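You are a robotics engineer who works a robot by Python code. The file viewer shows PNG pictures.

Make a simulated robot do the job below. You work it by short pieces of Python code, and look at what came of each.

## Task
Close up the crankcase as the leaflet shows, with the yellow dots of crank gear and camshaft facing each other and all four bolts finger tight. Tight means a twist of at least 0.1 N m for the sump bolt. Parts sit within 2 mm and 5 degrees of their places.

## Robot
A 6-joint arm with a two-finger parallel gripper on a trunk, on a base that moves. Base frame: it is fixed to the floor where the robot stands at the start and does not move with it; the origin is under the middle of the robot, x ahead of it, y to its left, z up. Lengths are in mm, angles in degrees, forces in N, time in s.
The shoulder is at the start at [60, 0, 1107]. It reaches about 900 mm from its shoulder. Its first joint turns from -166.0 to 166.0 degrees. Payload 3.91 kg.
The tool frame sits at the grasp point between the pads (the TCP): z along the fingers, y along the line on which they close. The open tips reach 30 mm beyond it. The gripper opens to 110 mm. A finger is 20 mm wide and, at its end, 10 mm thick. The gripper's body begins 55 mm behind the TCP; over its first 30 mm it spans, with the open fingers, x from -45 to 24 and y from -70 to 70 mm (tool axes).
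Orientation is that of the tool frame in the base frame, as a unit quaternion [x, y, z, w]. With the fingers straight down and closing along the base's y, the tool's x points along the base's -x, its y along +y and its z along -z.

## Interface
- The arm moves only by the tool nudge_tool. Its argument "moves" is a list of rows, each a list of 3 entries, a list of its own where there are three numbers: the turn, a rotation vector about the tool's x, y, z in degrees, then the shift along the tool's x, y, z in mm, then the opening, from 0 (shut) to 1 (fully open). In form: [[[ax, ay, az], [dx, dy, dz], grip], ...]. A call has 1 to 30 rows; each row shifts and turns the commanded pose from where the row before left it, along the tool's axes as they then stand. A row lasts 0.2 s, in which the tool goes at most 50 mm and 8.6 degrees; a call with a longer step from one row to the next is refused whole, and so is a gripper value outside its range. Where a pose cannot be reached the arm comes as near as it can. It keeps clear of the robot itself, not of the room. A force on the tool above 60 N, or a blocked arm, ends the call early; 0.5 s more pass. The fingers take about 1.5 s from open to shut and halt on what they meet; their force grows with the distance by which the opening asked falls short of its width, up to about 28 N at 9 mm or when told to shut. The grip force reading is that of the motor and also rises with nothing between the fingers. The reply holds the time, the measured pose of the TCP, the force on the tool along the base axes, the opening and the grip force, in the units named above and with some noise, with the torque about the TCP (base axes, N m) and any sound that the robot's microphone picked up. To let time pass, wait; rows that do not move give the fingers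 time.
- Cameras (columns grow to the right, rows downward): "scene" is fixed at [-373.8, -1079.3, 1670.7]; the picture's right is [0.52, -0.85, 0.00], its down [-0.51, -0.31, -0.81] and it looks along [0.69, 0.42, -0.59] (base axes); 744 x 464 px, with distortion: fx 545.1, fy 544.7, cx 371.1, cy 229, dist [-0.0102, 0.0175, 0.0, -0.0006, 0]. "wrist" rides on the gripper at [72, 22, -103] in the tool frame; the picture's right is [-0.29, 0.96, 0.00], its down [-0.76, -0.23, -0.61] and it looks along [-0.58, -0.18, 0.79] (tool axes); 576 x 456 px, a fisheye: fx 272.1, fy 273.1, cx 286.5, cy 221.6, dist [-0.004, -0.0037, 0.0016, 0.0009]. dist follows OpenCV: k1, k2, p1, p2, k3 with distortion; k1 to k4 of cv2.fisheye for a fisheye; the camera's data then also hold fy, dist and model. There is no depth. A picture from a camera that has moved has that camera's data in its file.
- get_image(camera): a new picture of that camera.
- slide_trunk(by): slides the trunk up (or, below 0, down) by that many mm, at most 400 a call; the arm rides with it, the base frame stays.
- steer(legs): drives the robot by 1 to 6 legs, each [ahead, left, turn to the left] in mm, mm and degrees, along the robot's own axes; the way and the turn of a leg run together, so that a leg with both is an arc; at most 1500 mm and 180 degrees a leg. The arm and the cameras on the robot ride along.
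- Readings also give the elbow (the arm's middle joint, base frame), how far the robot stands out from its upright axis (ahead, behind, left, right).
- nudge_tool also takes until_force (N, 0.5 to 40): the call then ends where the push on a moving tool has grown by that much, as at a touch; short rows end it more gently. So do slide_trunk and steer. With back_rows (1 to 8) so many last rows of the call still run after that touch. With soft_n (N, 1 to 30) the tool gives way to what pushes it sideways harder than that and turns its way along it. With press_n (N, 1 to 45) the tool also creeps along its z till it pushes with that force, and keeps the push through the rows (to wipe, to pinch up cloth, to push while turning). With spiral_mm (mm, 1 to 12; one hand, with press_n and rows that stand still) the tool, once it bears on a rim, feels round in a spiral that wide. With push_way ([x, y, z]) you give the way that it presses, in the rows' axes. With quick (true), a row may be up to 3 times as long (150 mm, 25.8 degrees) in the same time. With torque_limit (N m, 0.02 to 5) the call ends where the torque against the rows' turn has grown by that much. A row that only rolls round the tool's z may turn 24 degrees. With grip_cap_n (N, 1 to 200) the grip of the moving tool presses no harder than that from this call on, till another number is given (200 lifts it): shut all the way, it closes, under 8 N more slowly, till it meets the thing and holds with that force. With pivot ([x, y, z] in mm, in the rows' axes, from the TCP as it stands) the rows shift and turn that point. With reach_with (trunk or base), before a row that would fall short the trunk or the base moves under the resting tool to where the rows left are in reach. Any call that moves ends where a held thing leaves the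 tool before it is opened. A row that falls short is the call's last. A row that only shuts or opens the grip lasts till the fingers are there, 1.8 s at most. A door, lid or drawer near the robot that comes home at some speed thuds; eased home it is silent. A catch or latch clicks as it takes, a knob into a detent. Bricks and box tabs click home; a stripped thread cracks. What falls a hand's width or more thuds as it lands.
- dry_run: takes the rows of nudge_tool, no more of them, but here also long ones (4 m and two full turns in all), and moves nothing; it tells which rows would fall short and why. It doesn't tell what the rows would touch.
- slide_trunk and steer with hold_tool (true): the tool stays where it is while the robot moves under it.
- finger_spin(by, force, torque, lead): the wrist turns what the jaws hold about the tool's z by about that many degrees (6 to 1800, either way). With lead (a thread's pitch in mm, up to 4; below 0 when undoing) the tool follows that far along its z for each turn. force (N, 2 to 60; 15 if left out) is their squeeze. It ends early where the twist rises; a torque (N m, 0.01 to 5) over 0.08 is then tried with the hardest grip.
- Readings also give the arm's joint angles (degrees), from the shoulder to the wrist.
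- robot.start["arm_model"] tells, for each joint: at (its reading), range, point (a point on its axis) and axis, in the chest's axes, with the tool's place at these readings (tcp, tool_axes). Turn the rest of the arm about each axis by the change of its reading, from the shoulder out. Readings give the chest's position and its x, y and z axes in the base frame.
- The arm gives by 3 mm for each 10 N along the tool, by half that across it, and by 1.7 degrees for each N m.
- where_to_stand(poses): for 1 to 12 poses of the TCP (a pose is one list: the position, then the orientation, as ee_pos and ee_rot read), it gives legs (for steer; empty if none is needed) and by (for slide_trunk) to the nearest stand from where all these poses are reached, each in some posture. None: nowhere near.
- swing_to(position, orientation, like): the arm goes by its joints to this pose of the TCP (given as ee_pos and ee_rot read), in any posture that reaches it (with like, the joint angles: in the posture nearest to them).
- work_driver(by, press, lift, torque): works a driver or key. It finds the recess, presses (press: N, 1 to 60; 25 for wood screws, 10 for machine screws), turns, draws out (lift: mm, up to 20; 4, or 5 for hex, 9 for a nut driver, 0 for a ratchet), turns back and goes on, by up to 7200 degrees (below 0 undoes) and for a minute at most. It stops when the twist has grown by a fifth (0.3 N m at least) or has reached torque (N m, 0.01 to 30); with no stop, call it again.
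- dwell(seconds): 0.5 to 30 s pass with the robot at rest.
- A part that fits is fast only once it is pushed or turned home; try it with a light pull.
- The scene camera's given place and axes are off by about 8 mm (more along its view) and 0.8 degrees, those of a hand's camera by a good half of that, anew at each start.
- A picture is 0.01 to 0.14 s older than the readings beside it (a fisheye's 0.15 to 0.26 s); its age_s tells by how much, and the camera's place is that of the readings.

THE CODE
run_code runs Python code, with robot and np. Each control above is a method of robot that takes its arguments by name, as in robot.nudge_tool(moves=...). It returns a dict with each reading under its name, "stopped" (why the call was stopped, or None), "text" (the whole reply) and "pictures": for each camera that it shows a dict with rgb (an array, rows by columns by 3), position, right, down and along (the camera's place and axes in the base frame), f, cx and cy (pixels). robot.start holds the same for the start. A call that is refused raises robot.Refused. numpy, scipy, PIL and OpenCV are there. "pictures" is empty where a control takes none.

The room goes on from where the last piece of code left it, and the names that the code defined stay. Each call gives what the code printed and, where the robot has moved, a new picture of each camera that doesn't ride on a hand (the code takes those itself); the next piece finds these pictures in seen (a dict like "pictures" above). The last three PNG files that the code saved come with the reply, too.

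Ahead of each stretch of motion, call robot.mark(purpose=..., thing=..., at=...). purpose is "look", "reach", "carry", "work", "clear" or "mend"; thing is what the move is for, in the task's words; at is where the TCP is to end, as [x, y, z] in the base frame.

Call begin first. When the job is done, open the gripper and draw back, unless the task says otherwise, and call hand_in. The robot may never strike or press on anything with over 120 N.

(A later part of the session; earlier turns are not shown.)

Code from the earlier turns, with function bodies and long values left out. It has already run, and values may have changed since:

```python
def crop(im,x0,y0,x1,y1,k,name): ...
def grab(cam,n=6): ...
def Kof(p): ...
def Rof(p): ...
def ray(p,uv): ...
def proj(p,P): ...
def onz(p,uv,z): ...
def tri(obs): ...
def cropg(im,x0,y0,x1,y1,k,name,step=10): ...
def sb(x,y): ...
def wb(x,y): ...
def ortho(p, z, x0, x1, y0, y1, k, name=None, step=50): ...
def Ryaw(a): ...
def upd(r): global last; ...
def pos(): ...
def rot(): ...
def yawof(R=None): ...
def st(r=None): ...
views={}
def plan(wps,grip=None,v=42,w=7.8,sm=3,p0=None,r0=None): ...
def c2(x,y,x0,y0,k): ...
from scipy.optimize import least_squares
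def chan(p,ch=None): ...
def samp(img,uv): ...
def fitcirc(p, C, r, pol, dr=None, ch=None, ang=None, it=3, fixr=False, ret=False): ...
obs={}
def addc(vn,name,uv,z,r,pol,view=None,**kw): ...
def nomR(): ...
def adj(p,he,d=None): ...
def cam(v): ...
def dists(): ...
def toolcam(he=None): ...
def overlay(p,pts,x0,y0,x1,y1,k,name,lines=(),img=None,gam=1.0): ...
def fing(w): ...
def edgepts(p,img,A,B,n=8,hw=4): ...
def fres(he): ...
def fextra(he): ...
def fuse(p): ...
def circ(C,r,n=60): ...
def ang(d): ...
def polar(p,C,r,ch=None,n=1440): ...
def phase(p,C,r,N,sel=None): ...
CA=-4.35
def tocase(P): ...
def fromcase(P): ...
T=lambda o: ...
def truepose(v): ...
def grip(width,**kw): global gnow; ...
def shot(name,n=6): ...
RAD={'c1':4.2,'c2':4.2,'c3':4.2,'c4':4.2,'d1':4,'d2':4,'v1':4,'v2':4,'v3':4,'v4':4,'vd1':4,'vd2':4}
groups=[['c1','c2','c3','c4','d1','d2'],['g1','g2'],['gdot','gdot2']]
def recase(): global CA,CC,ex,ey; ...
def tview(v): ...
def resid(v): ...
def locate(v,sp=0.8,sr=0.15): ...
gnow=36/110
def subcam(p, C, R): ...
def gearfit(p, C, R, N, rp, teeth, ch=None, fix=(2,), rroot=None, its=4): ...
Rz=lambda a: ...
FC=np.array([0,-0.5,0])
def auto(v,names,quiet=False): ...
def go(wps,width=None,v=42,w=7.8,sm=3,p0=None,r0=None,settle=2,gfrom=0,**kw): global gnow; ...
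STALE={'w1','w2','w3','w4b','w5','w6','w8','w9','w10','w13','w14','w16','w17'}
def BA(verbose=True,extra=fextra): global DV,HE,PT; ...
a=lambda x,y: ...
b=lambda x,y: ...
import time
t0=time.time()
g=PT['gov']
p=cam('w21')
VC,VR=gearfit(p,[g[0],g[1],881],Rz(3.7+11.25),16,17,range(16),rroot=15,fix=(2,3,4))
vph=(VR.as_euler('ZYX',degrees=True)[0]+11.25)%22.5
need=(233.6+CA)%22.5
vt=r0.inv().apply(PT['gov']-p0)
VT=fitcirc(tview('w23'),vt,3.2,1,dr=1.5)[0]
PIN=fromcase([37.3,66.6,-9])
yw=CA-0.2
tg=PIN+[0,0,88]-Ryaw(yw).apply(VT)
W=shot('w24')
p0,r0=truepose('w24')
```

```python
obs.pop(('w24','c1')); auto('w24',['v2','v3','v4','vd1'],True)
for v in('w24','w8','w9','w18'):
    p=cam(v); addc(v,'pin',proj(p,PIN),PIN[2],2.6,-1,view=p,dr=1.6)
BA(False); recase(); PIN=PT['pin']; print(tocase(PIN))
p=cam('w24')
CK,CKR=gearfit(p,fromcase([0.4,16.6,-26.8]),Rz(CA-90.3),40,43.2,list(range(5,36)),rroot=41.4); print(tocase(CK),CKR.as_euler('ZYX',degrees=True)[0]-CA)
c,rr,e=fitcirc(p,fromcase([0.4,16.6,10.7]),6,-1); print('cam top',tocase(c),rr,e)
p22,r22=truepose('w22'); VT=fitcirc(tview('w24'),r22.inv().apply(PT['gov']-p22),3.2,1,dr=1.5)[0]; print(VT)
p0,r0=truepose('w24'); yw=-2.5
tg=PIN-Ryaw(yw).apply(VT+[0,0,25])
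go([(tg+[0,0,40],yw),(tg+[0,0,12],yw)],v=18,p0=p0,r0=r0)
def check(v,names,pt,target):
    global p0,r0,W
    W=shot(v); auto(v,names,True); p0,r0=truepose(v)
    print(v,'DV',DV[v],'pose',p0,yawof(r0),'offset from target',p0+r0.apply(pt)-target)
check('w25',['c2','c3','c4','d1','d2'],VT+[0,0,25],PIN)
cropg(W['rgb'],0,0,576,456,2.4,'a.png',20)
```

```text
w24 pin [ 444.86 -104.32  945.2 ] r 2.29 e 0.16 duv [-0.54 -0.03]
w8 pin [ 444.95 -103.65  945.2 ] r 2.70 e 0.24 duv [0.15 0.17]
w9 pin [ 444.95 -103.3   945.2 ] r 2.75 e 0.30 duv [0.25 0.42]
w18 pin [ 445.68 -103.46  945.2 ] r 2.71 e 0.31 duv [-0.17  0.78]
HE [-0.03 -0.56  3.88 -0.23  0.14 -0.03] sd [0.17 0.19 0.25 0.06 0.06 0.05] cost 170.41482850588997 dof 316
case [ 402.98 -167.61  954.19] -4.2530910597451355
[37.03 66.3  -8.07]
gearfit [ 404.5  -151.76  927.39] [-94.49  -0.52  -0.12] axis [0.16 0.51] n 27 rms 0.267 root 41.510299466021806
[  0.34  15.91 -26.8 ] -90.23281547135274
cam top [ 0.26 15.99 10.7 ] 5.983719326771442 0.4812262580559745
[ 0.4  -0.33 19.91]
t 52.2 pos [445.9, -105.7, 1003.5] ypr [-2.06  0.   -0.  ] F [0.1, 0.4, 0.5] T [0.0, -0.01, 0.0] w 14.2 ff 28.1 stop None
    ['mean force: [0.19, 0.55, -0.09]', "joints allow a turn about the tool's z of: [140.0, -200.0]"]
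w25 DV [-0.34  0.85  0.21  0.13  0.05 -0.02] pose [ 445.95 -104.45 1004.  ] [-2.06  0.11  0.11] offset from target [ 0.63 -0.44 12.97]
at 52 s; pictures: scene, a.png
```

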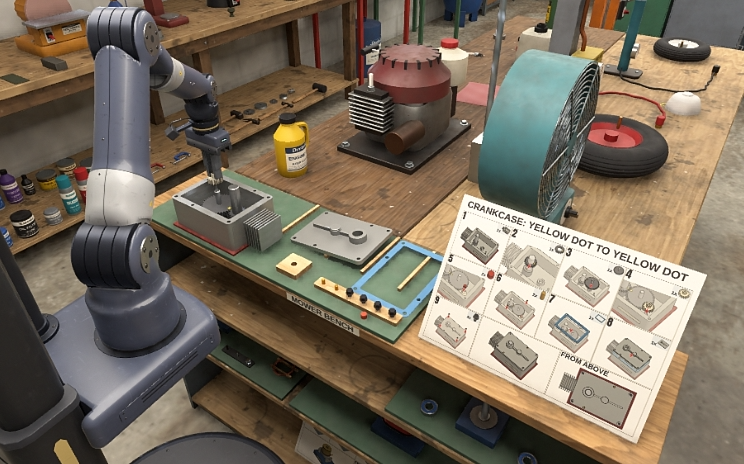

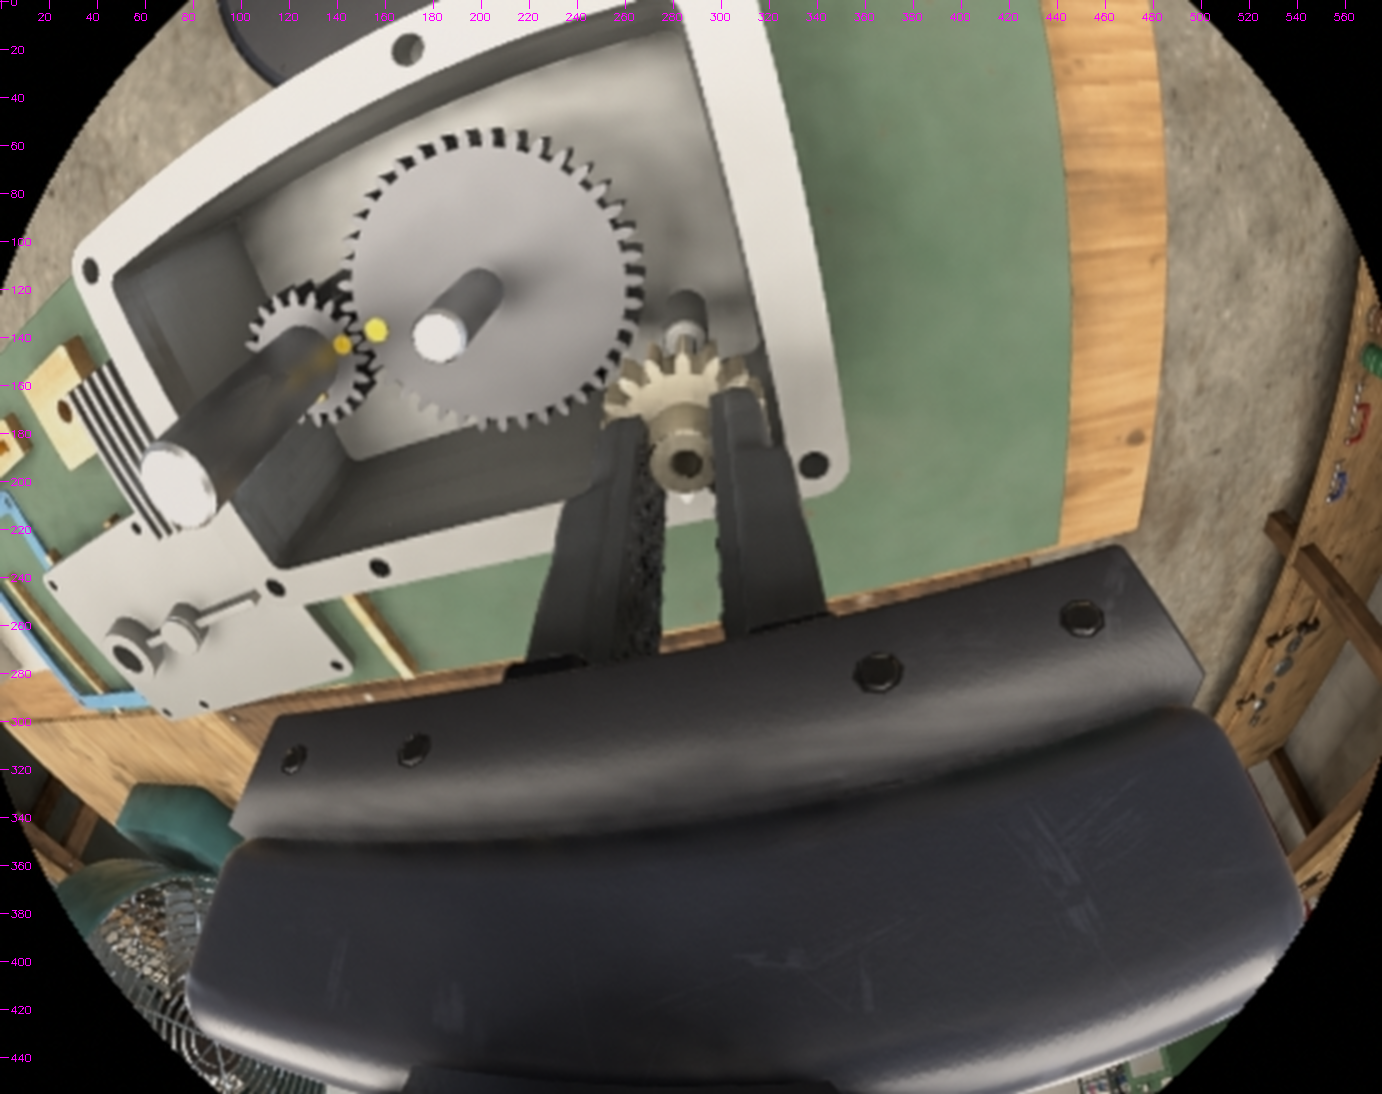

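```python
tg=PIN-r0.apply(VT+[0,0,25])
go([(tg+[0,0,8],None),(tg+[0,0,-34],None)],v=3,sm=1,p0=p0,r0=r0,until_force=6)
check('w26',['c2','c3','c4','d1','d2'],VT+[0,0,25],PIN)
cropg(W['rgb'],170,100,390,270,6,'a.png',20)
```

```text
t 56.1 pos [446.1, -104.2, 961.2] ypr [-2.06 -0.23  0.22] F [0.9, 1.3, 0.2] T [0.04, 0.01, -0.02] w 14.2 ff 28.3 stop stopped in row 17: the force on the tool changed by as much as was asked; the commanded pose now lies on the row's line, as far along as the tool got
    ["joints allow a turn about the tool's z of: [140.0, -200.0]", "stopped in row 17: the force on the tool changed by as much as was asked; the commanded pose now lies on the row's line, as far along as the tool got"]
w26 c4 [-0.4  -0.21  0.  ] r 3.11 e 0.81 REJECTED
w26 DV [-0.91 -0.13  0.28  0.03 -0.   -0.  ] pose [ 444.97 -104.1   961.47] [-2.04 -0.14  0.25] offset from target [ -0.16   0.02 -29.56]
at 56 s; pictures: scene, a.png
```

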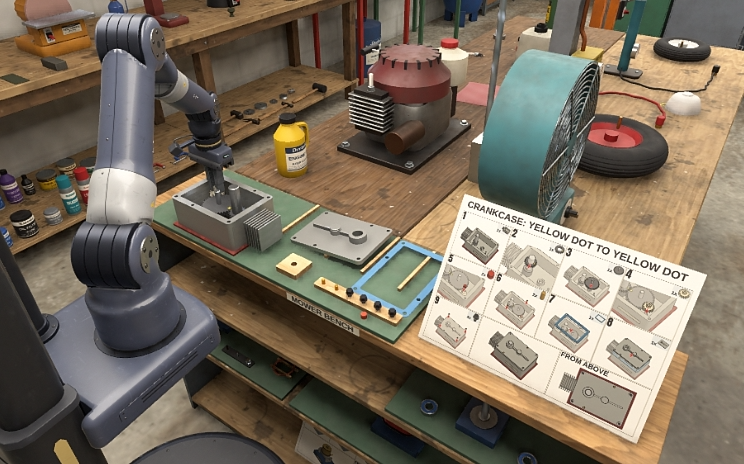

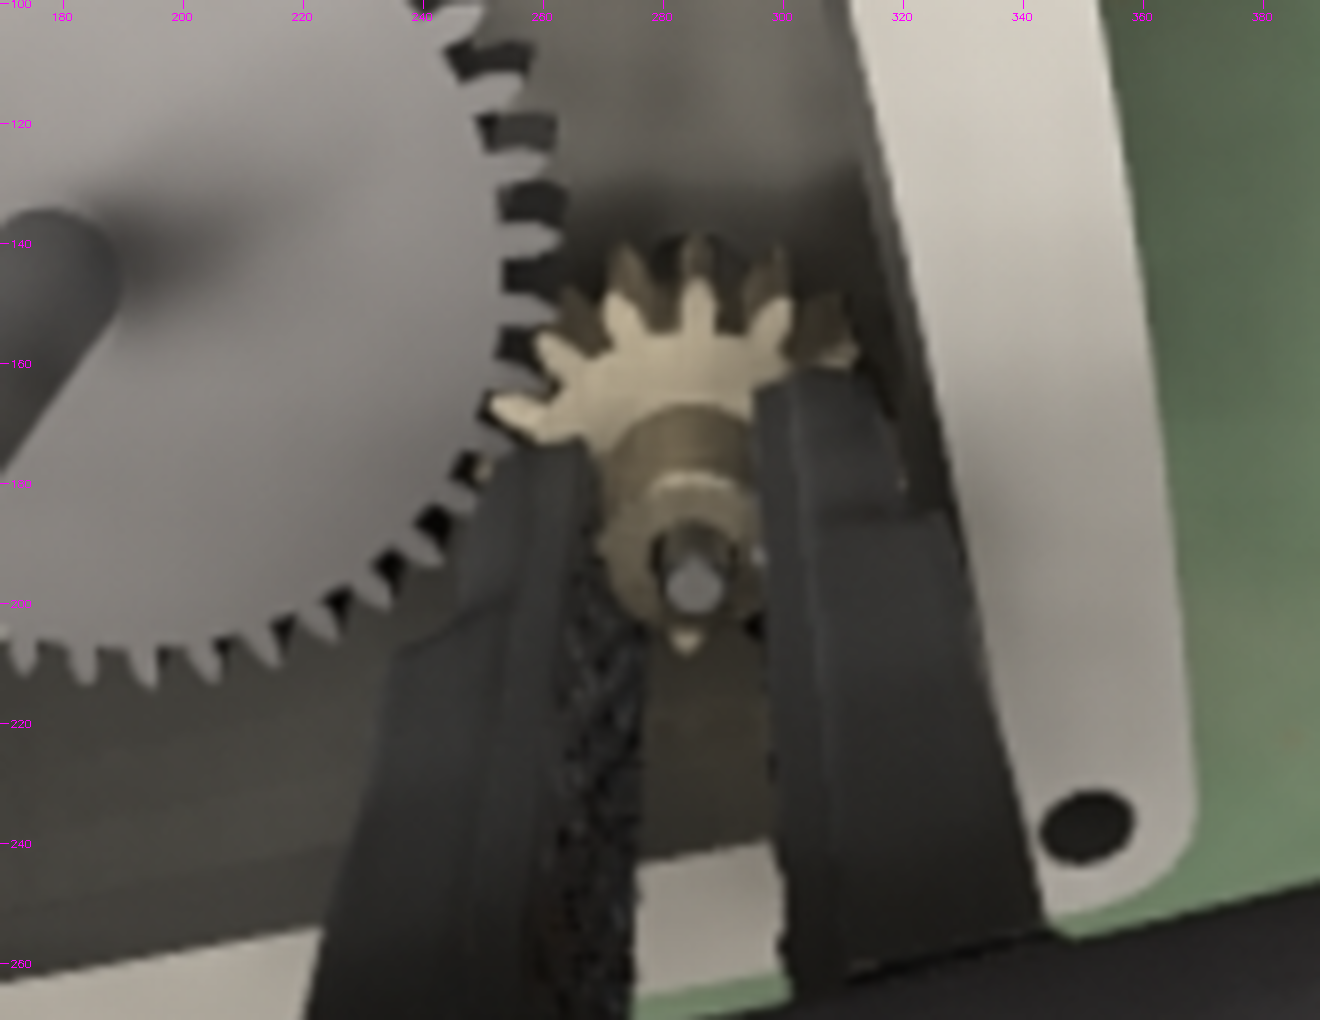

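```python
robot.mark(purpose='clear',thing='white governor gear',at=(p0+[0,0,90]).tolist())
grip(19)
W=shot('w27')
g=PT['cap']; yw=-2
tg=g+[0,0,46]-Ryaw(yw).apply(FC)
robot.mark(purpose='reach',thing='red cap',at=(tg-[0,0,24]).tolist())
go([(p0+[0,0,110],None),(p0+[-45,-170,110],None),(tg+[8,30,85],yw),(tg,yw)],26,p0=p0,r0=r0,gfrom=5)
check('w28',['k1','k4','kd2','v4','vd1'],FC,g)
cropg(W['rgb'],0,0,576,456,2.4,'a.png',20)
p=cam('w28'); print(fitcirc(p,g,6.3,-1,ch=[1,0,0],dr=2))
cropg(W['rgb'],190,120,390,270,6,'b.png',10)
```

```text
t 56.7 pos [446.1, -104.0, 961.4] ypr [-2.06 -0.12  0.11] F [-0.8, 0.2, -0.1] T [-0.01, -0.01, 0.01] w 19.2 ff 0.1 stop None
    ['mean force: [-0.43, 0.79, -0.09]', "joints allow a turn about the tool's z of: [140.0, -200.0]"]
t 61.8 pos [303.1, -641.2, 925.6] ypr [-1.95  0.   -0.  ] F [1.2, -1.3, 0.1] T [-0.02, 0.01, 0.01] w 25.8 ff 0.0 stop None
    ['mean force: [-0.15, -0.06, -0.12]', "joints allow a turn about the tool's z of: [210.0, -120.0]"]
w28 k4 [-0.2   1.39  0.  ] r 5.50 e 0.59 REJECTED
w28 kd2 [-0.87 -0.19  0.  ] r 3.54 e 0.55 REJECTED
w28 v4 [-0.3  -0.45  0.  ] r 2.51 e 0.27 REJECTED
w28 DV [-1.29 -1.3  -0.62  0.07  0.01 -0.04] pose [ 301.68 -643.32  924.7 ] [-2.07  0.07  0.1 ] offset from target [-0.34  0.88 45.36]
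(array([ 302.09, -644.43,  879.34]), np.float64(6.298786119008479), np.float64(0.2536180455888643))
at 62 s; pictures: scene, a.png, b.png
```

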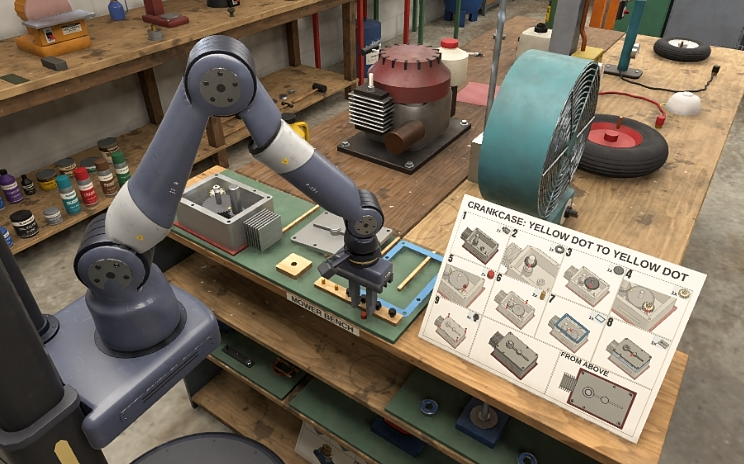

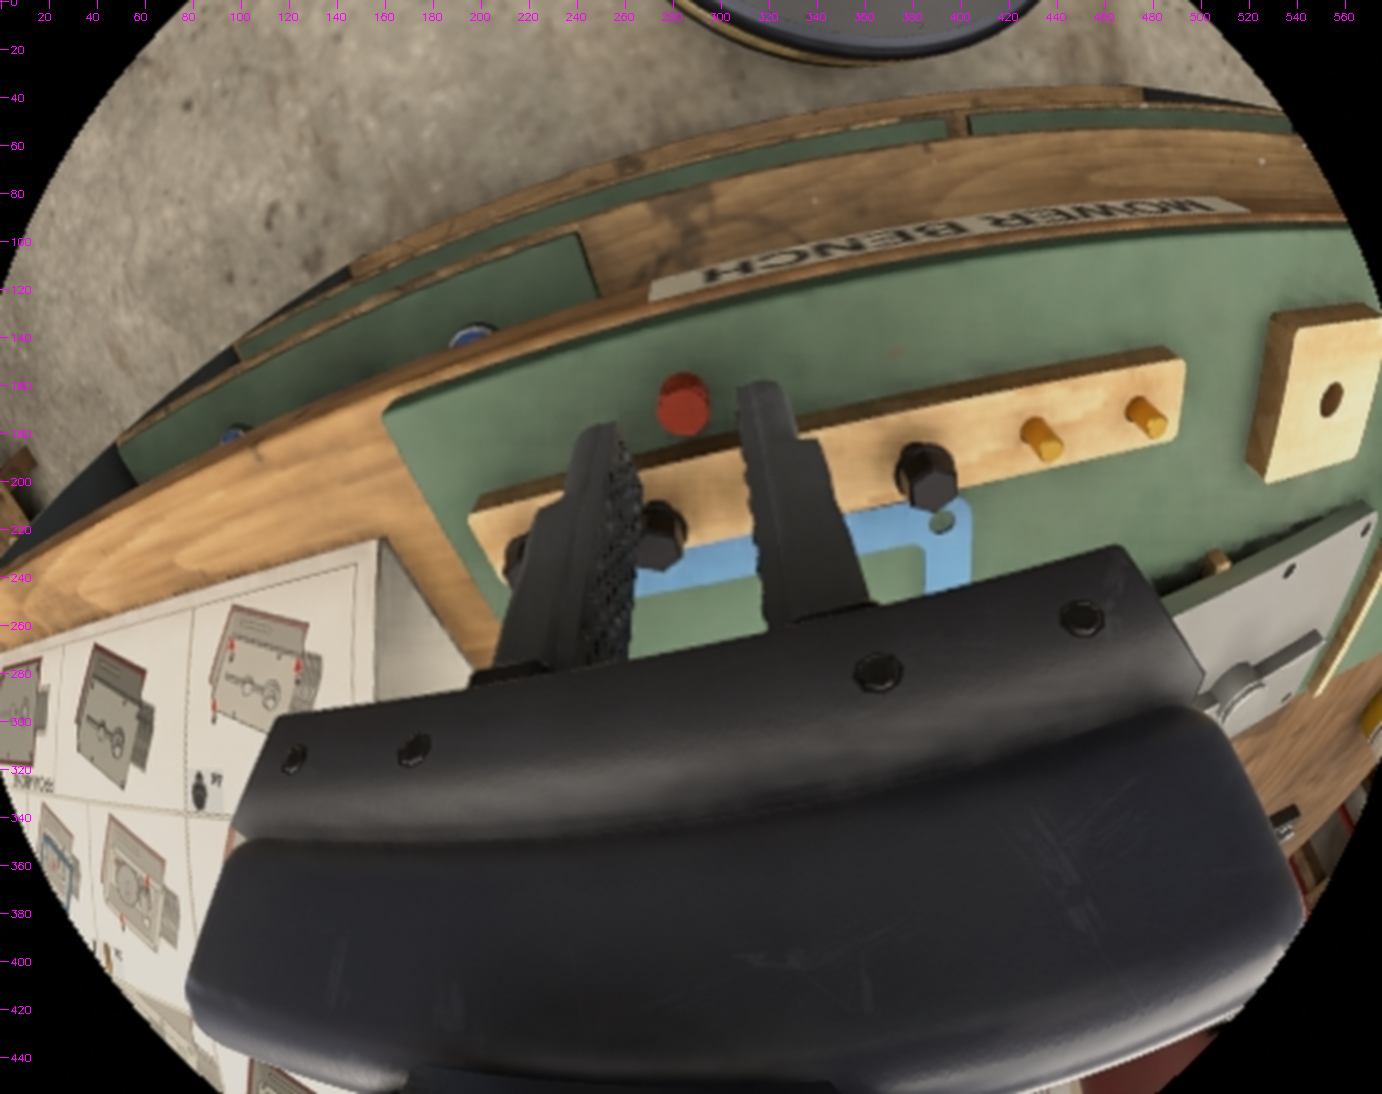

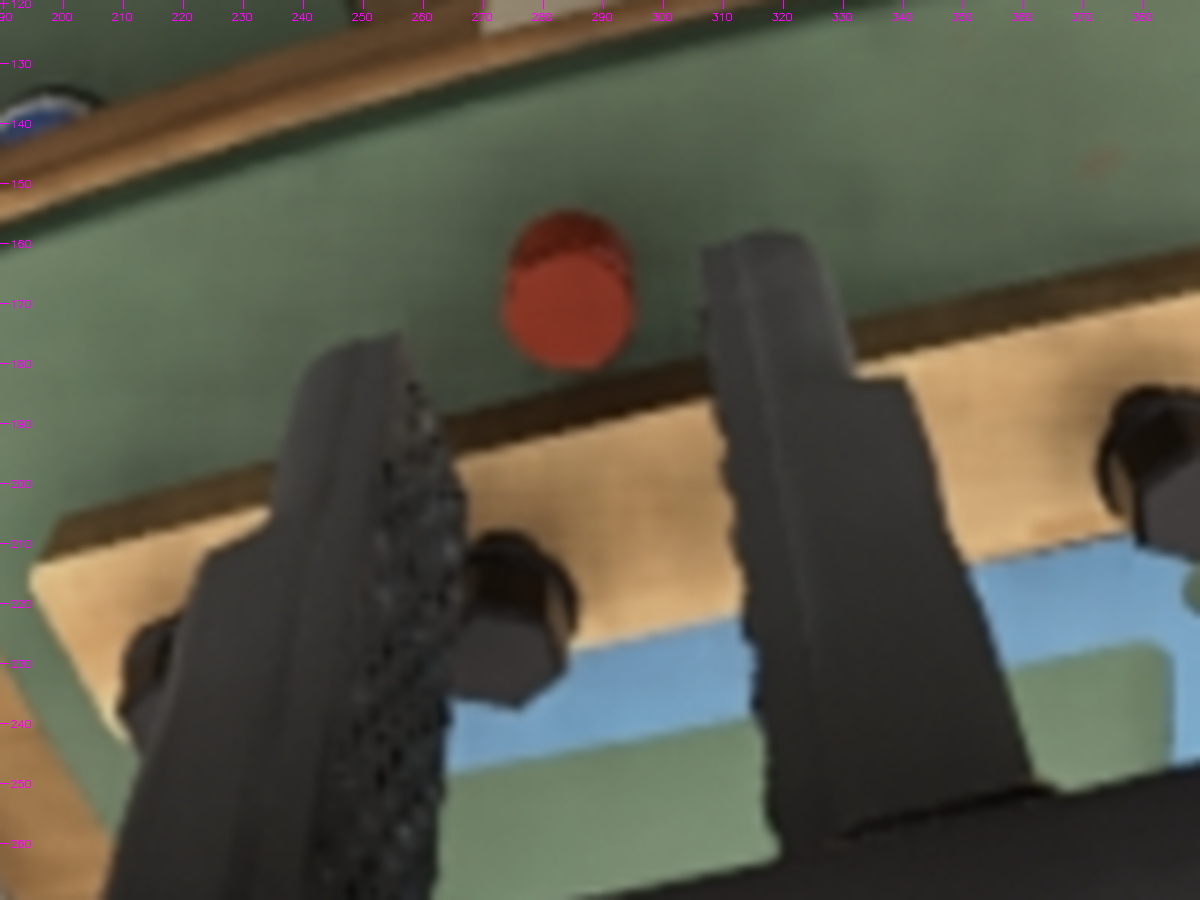

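```python
p=cam('w28'); RED=[1,-.5,-.5]
addc('w28','cap',proj(p,g),g[2],6.3,-1,view=p,ch=[1,0,0],dr=1.2)
print('strip edge',onz(p,[290,182.5],869.5),onz(p,[290,189],880))
print('bottom',fitcirc(p,[g[0],g[1],869.5],6.5,-1,ch=RED,ang=np.arange(90,240,5),dr=1.5))
print('top',fitcirc(p,g,6.5,-1,ch=RED,ang=np.arange(-100,70,5),dr=1.5))
tg=g+[0,0,22.6]-Ryaw(yw).apply(FC)
go([(tg+[0,0,12],None),(tg,None)],26,v=12,sm=2,p0=p0,r0=r0)
check('w29',['k1','vd1'],FC,g)
p=cam('w29'); d=fitcirc(p,g,6.3,-1,ch=[1,0,0],dr=2); print(d)
if np.linalg.norm(d[0]-g)<2 and abs(d[1]-6.3)<.5 and d[2]<.5:
    grip(0); W=shot('w30')
cropg(W['rgb'],190,110,390,270,6,'a.png',10)
```

```text
w28 cap [ 302.13 -644.42  879.34] r 6.28 e 0.24 duv [0.52 0.03]
strip edge [ 315.58 -645.08  869.5 ] [ 314.26 -644.8   880.  ]
bottom (array([ 301.73, -644.02,  869.5 ]), np.float64(6.152185188206112), np.float64(0.04994701319819686))
top (array([ 302.05, -644.25,  879.34]), np.float64(6.400029571998672), np.float64(0.08436559685181047))
t 62.9 pos [303.3, -644.1, 902.0] ypr [-1.95  0.   -0.  ] F [0.2, 0.7, 1.1] T [0.01, -0.01, -0.04] w 25.8 ff 0.3 stop None
    ['mean force: [0.39, -0.03, 0.81]', "joints allow a turn about the tool's z of: [210.0, -120.0]"]
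w29 DV [-0.32  0.48  0.15  0.05 -0.01  0.05] pose [ 301.6  -643.34  901.88] [-1.96  0.02 -0.03] offset from target [-0.42  0.86 22.54]
(array([ 302.12, -644.35,  879.34]), np.float64(6.560270924321854), np.float64(0.3353852522897818))
t 63.7 pos [303.5, -644.3, 902.1] ypr [-1.95  0.   -0.  ] F [-0.5, -0.8, 1.6] T [-0.02, 0.04, 0.0] w 12.0 ff 28.0 stop None
    ['mean force: [-0.07, -0.18, 1.51]', "joints allow a turn about the tool's z of: [210.0, -120.0]"]
at 64 s; pictures: scene, a.png
```

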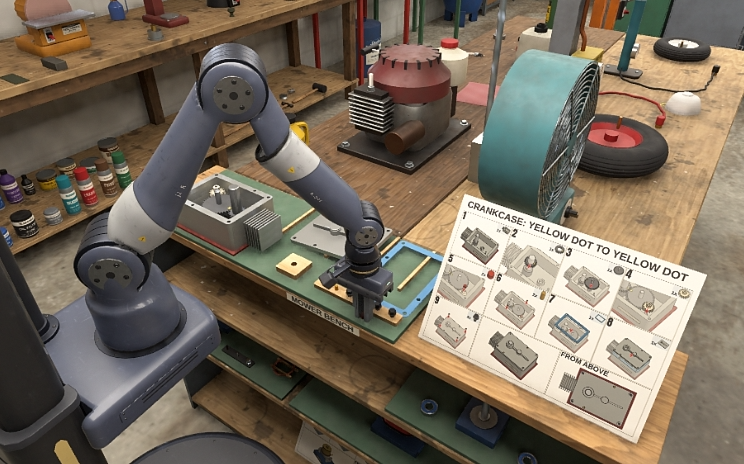

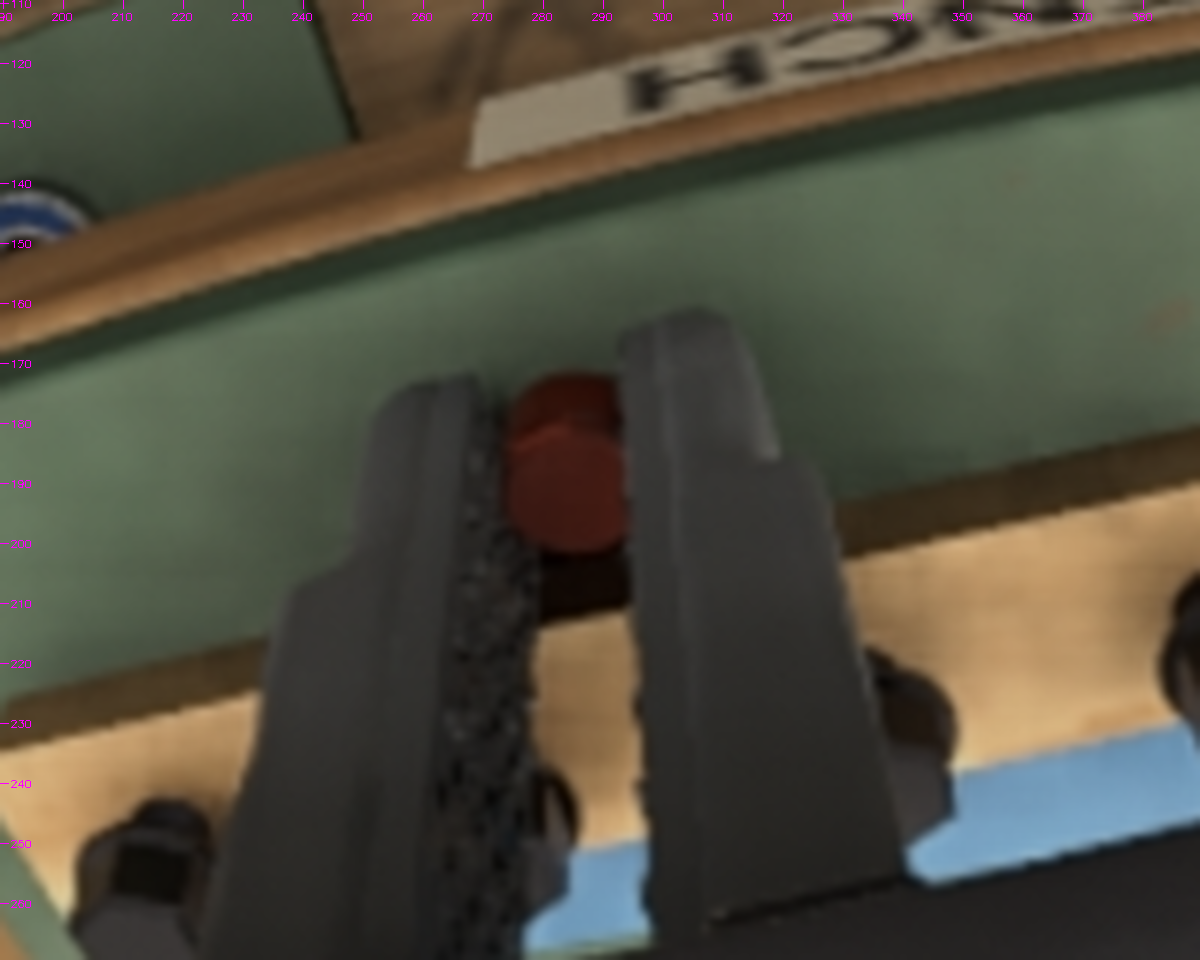

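```python
ct=r0.inv().apply(g-p0); print(ct)
for v in('w29','w30'):
    p=tview(v)
    print('top',fitcirc(p,ct,6.35,-1,ch=RED,ang=np.arange(150,270,5),dr=1.8,fixr=True),'bot',fitcirc(p,ct+[0,0,9.6],6.2,-1,ch=RED,ang=np.arange(-40,45,5),dr=1.8,fixr=True))
CP=np.array([ct[0],-0.45,ct[2]+9.6]); yw=CA
tg=PIN-Ryaw(yw).apply(CP)
robot.mark(purpose='carry',thing='red cap',at=(tg-[0,0,5]).tolist())
go([(p0+[0,0,75],None),(p0+[60,220,160],None),(tg+[-4,-25,85],yw),(tg+[0,0,45],yw),(tg+[0,0,16],yw)],p0=p0,r0=r0)
check('w31',['c2','c3','c4','d1','d2'],CP,PIN)
p=tview('w31')
print('top',fitcirc(p,ct,6.35,-1,ch=RED,ang=np.arange(150,270,5),dr=1.8,fixr=True),'bot',fitcirc(p,ct+[0,0,9.6],6.2,-1,ch=RED,ang=np.arange(-40,45,5),dr=1.8,fixr=True))
overlay(cam('w31'),[],215,105,355,230,9,'a.png',[circ(PIN,2.5),circ(PIN-[0,0,4.6],7.2),circ(p0+r0.apply(CP),6.2),circ(p0+r0.apply(CP-[0,0,9.6]),6.3)]);
```

```text
[-0.46 -1.34 22.54]
top (array([-0.93, -1.13, 22.54]), 6.35, np.float64(0.06594338054176728)) bot (array([-0.29, -1.07, 32.14]), 6.2, np.float64(0.04537101366270685))
top (array([-0.65, -0.46, 22.54]), 6.35, np.float64(0.07996114595379916)) bot (array([-0.17, -0.21, 32.14]), 6.2, np.float64(0.07493710257927345))
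t 68.6 pos [446.0, -106.2, 996.8] ypr [-4.13  0.13 -0.34] F [0.4, 0.6, -1.2] T [-0.01, 0.01, 0.0] w 12.0 ff 28.1 stop None
    ['mean force: [0.08, -0.01, 0.18]', "joints allow a turn about the tool's z of: [140.0, -200.0]"]
w31 DV [0.39 1.33 0.27 0.12 0.04 0.02] pose [ 446.29 -105.19  996.74] [-4.15  0.21 -0.18] offset from target [ 1.76 -1.53 18.48]
top (array([-0.48, -0.52, 22.54]), 6.35, np.float64(0.10263768402114479)) bot (array([-0.38, -0.19, 32.14]), 6.2, np.float64(0.06943146786013898))
at 69 s; pictures: scene, a.png
```

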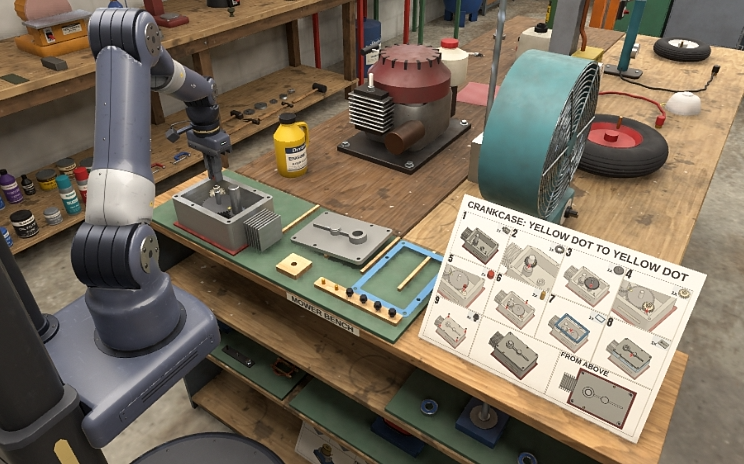

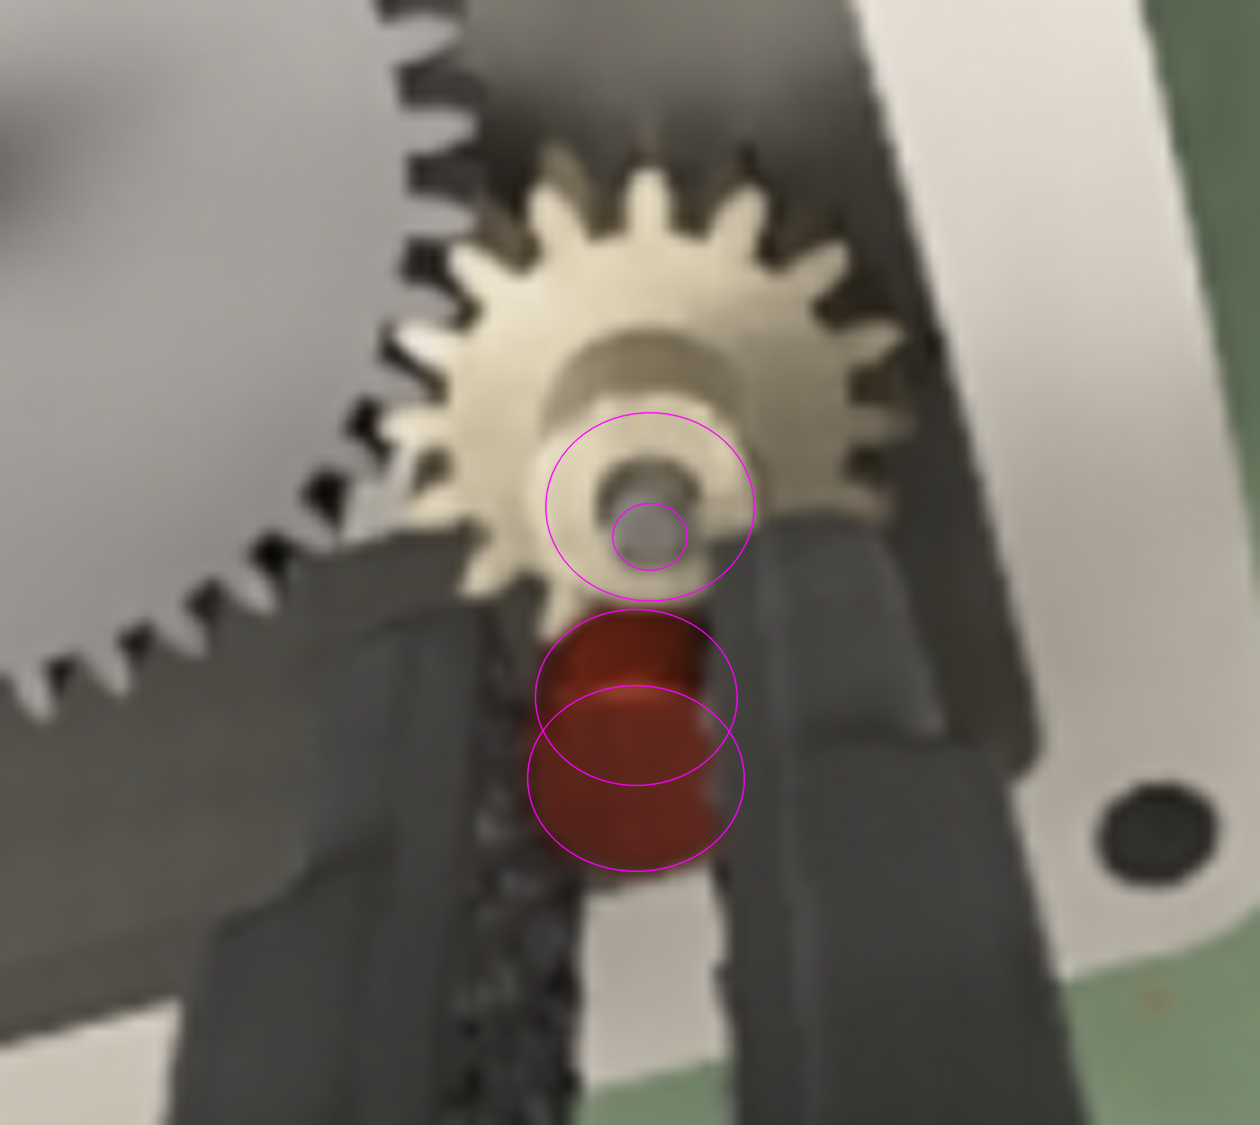

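```python
CP=np.array([-0.43,-0.35,32.14])
tg=PIN-r0.apply(CP)
go([(tg+[0,0,9],None),(tg+[0,0,3],None)],v=7,sm=2,p0=p0,r0=r0)
check('w32',['c2','c3','d1','d2'],CP,PIN)
tg=PIN-r0.apply(CP)
go([(tg+[0,0,1.5],None),(tg+[0,0,-9],None)],v=1.5,sm=1,p0=p0,r0=r0,until_force=7)
check('w33',['c2','c3','d1','d2'],CP,PIN)
overlay(cam('w33'),[],215,105,355,230,9,'a.png',[circ(p0+r0.apply(CP),6.2),circ(p0+r0.apply(CP-[0,0,9.6]),6.3)],gam=0.7);
```

```text
t 69.9 pos [445.6, -104.5, 979.8] ypr [-4.13  0.13 -0.34] F [0.8, 0.6, 0.1] T [0.01, -0.03, 0.0] w 12.0 ff 28.1 stop None
    ['mean force: [-0.14, -0.1, 0.0]', "joints allow a turn about the tool's z of: [140.0, -200.0]"]
w32 DV [-0.56  0.05 -0.02  0.05  0.02  0.02] pose [ 444.51 -104.61  979.57] [-4.13  0.21 -0.21] offset from target [-0.03 -0.87  1.31]
t 72.0 pos [445.1, -103.0, 975.1] ypr [-4.13  0.13 -0.45] F [1.2, 0.0, -1.0] T [0.01, -0.01, 0.0] w 12.0 ff 27.5 stop stopped in row 8: the force on the tool changed by as much as was asked; the commanded pose now lies on the row's line, as far along as the tool got
    ["joints allow a turn about the tool's z of: [140.0, -200.0]", "stopped in row 8: the force on the tool changed by as much as was asked; the commanded pose now lies on the row's line, as far along as the tool got"]
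w33 DV [-0.2   0.25 -0.2   0.14  0.01 -0.07] pose [ 444.11 -103.28  975.12] [-4.17  0.2  -0.25] offset from target [-0.43  0.44 -3.14]
at 72 s; pictures: scene, a.png
```

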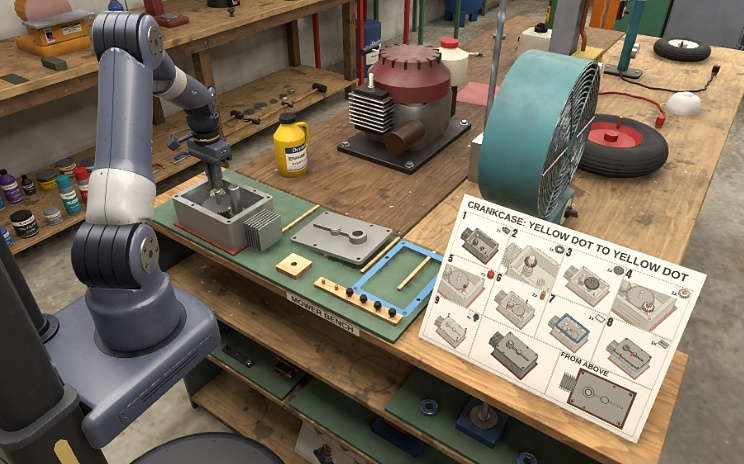

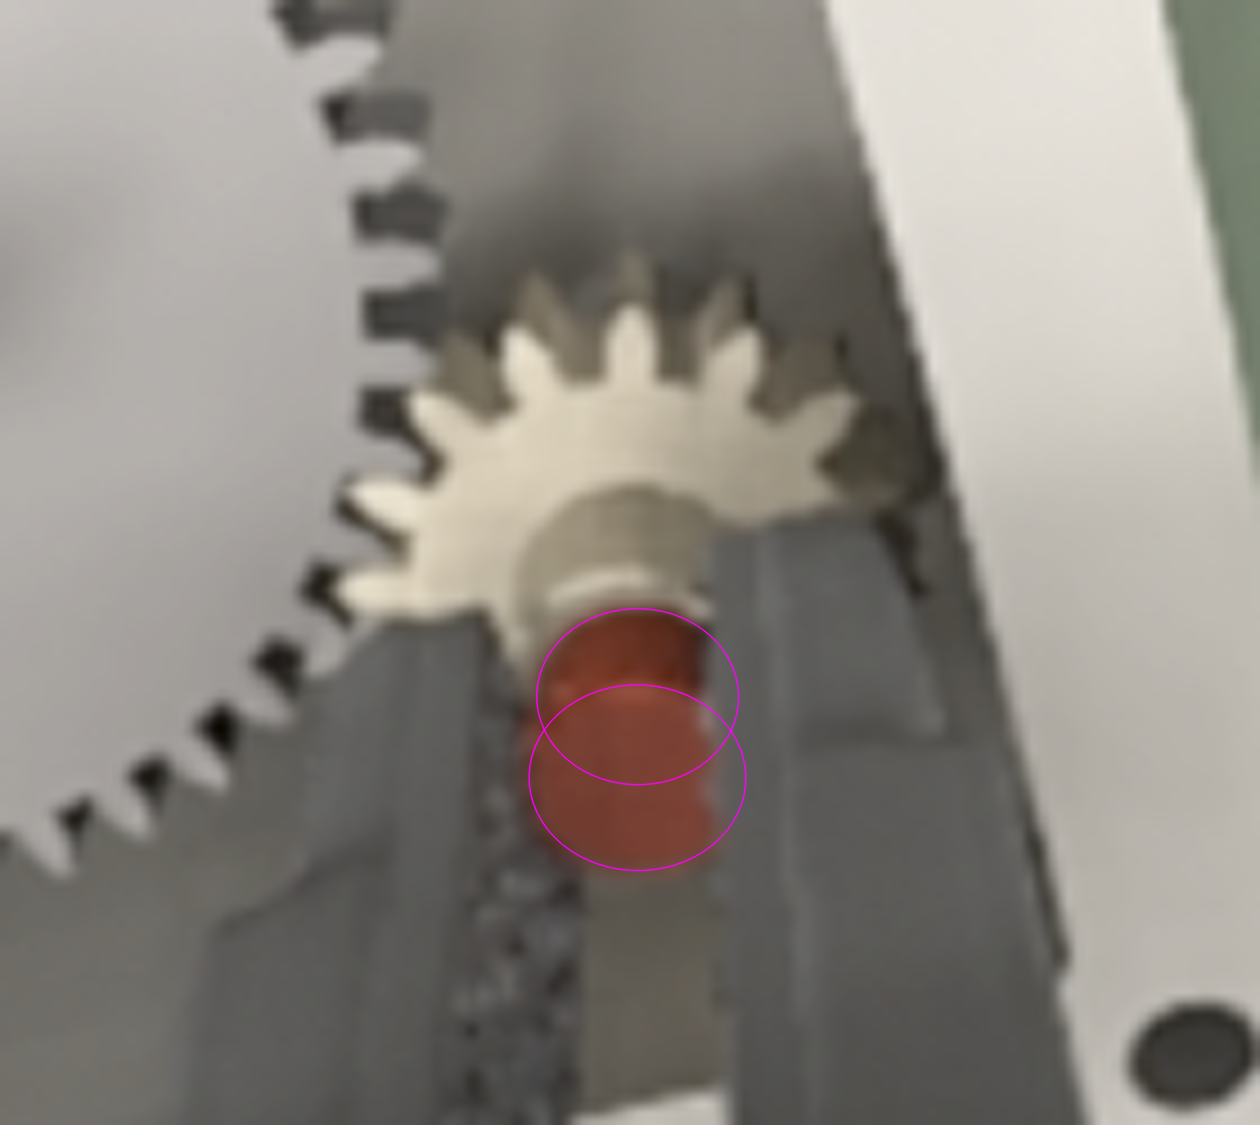

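```python
robot.mark(purpose='work',thing='red cap',at=(p0-[0,0,1.5]).tolist())
def rows_(lst,g=None): return [[[0,0,0],[float(x) for x in d],float(gnow if g is None else g)] for d in lst]
r=upd(robot.nudge_tool(moves=rows_([[0,0,0]]*6),press_n=20)); st()
check('w34',['c2','c3','d1','d2'],CP,PIN)
overlay(cam('w34'),[],215,105,355,230,9,'a.png',[circ(p0+r0.apply(CP),6.2),circ(p0+r0.apply(CP-[0,0,9.6]),6.3)],gam=0.7);
```

```text
t 73.3 pos [445.1, -103.0, 974.9] ypr [-4.13 -0.11 -0.12] F [-1.3, -3.8, 19.7] T [-0.06, 0.06, -0.01] w 12.0 ff 28.1 stop None
    ['mean force: [-1.71, -2.55, 17.43]', "joints allow a turn about the tool's z of: [140.0, -200.0]"]
w34 DV [-0.77  0.34 -0.45  0.05  0.03  0.01] pose [ 444.04 -103.34  974.93] [-4.14 -0.06 -0.08] offset from target [-0.35  0.47 -3.33]
at 73 s; pictures: scene, a.png
```

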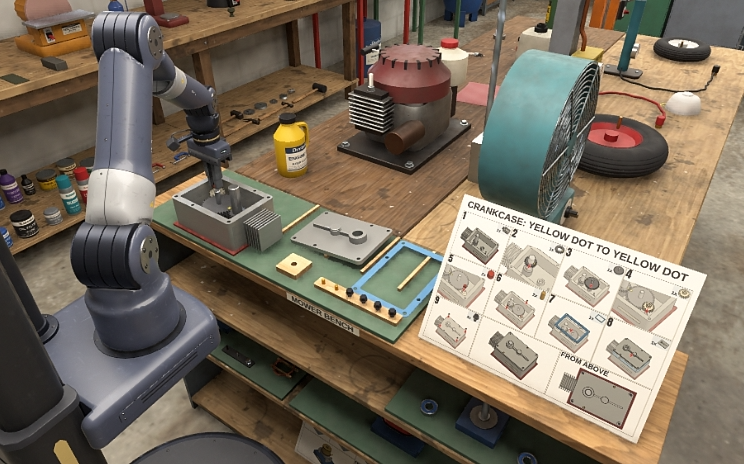

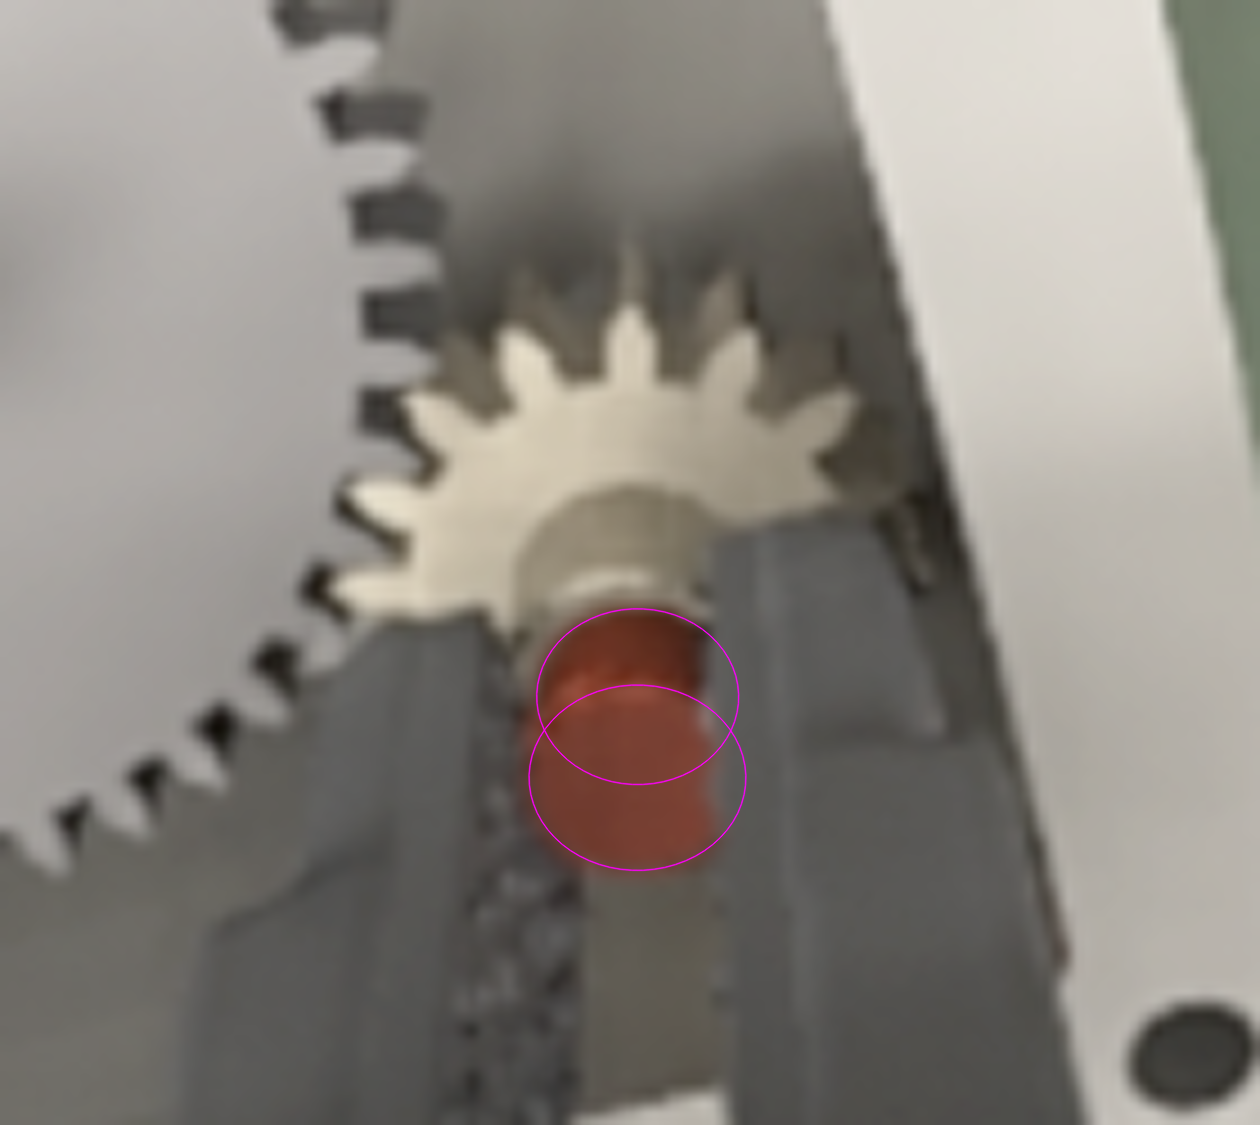

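```python
r=upd(robot.nudge_tool(moves=rows_([[0,0,-2.5]]*3+[[0,0,0]]*3))); st()
check('w35',['c2','c3','d1','d2'],CP,PIN)
overlay(cam('w35'),[],215,105,355,230,9,'a.png',[circ(p0+r0.apply(CP),6.2),circ(p0+r0.apply(CP-[0,0,9.6]),6.3)],gam=0.7);
```

```text
t 74.6 pos [445.3, -103.1, 975.0] ypr [-4.13  0.12 -0.11] F [-1.0, 0.3, 4.3] T [0.01, 0.03, 0.02] w 12.0 ff 27.9 stop None
    ['mean force: [-1.39, 0.3, 3.41]', "joints allow a turn about the tool's z of: [140.0, -200.0]"]
w35 DV [-0.5   0.29  0.66  0.03  0.02 -0.02] pose [ 444.29 -103.46  974.98] [-4.12  0.21 -0.08] offset from target [-0.26  0.36 -3.29]
at 75 s; pictures: scene, a.png
```

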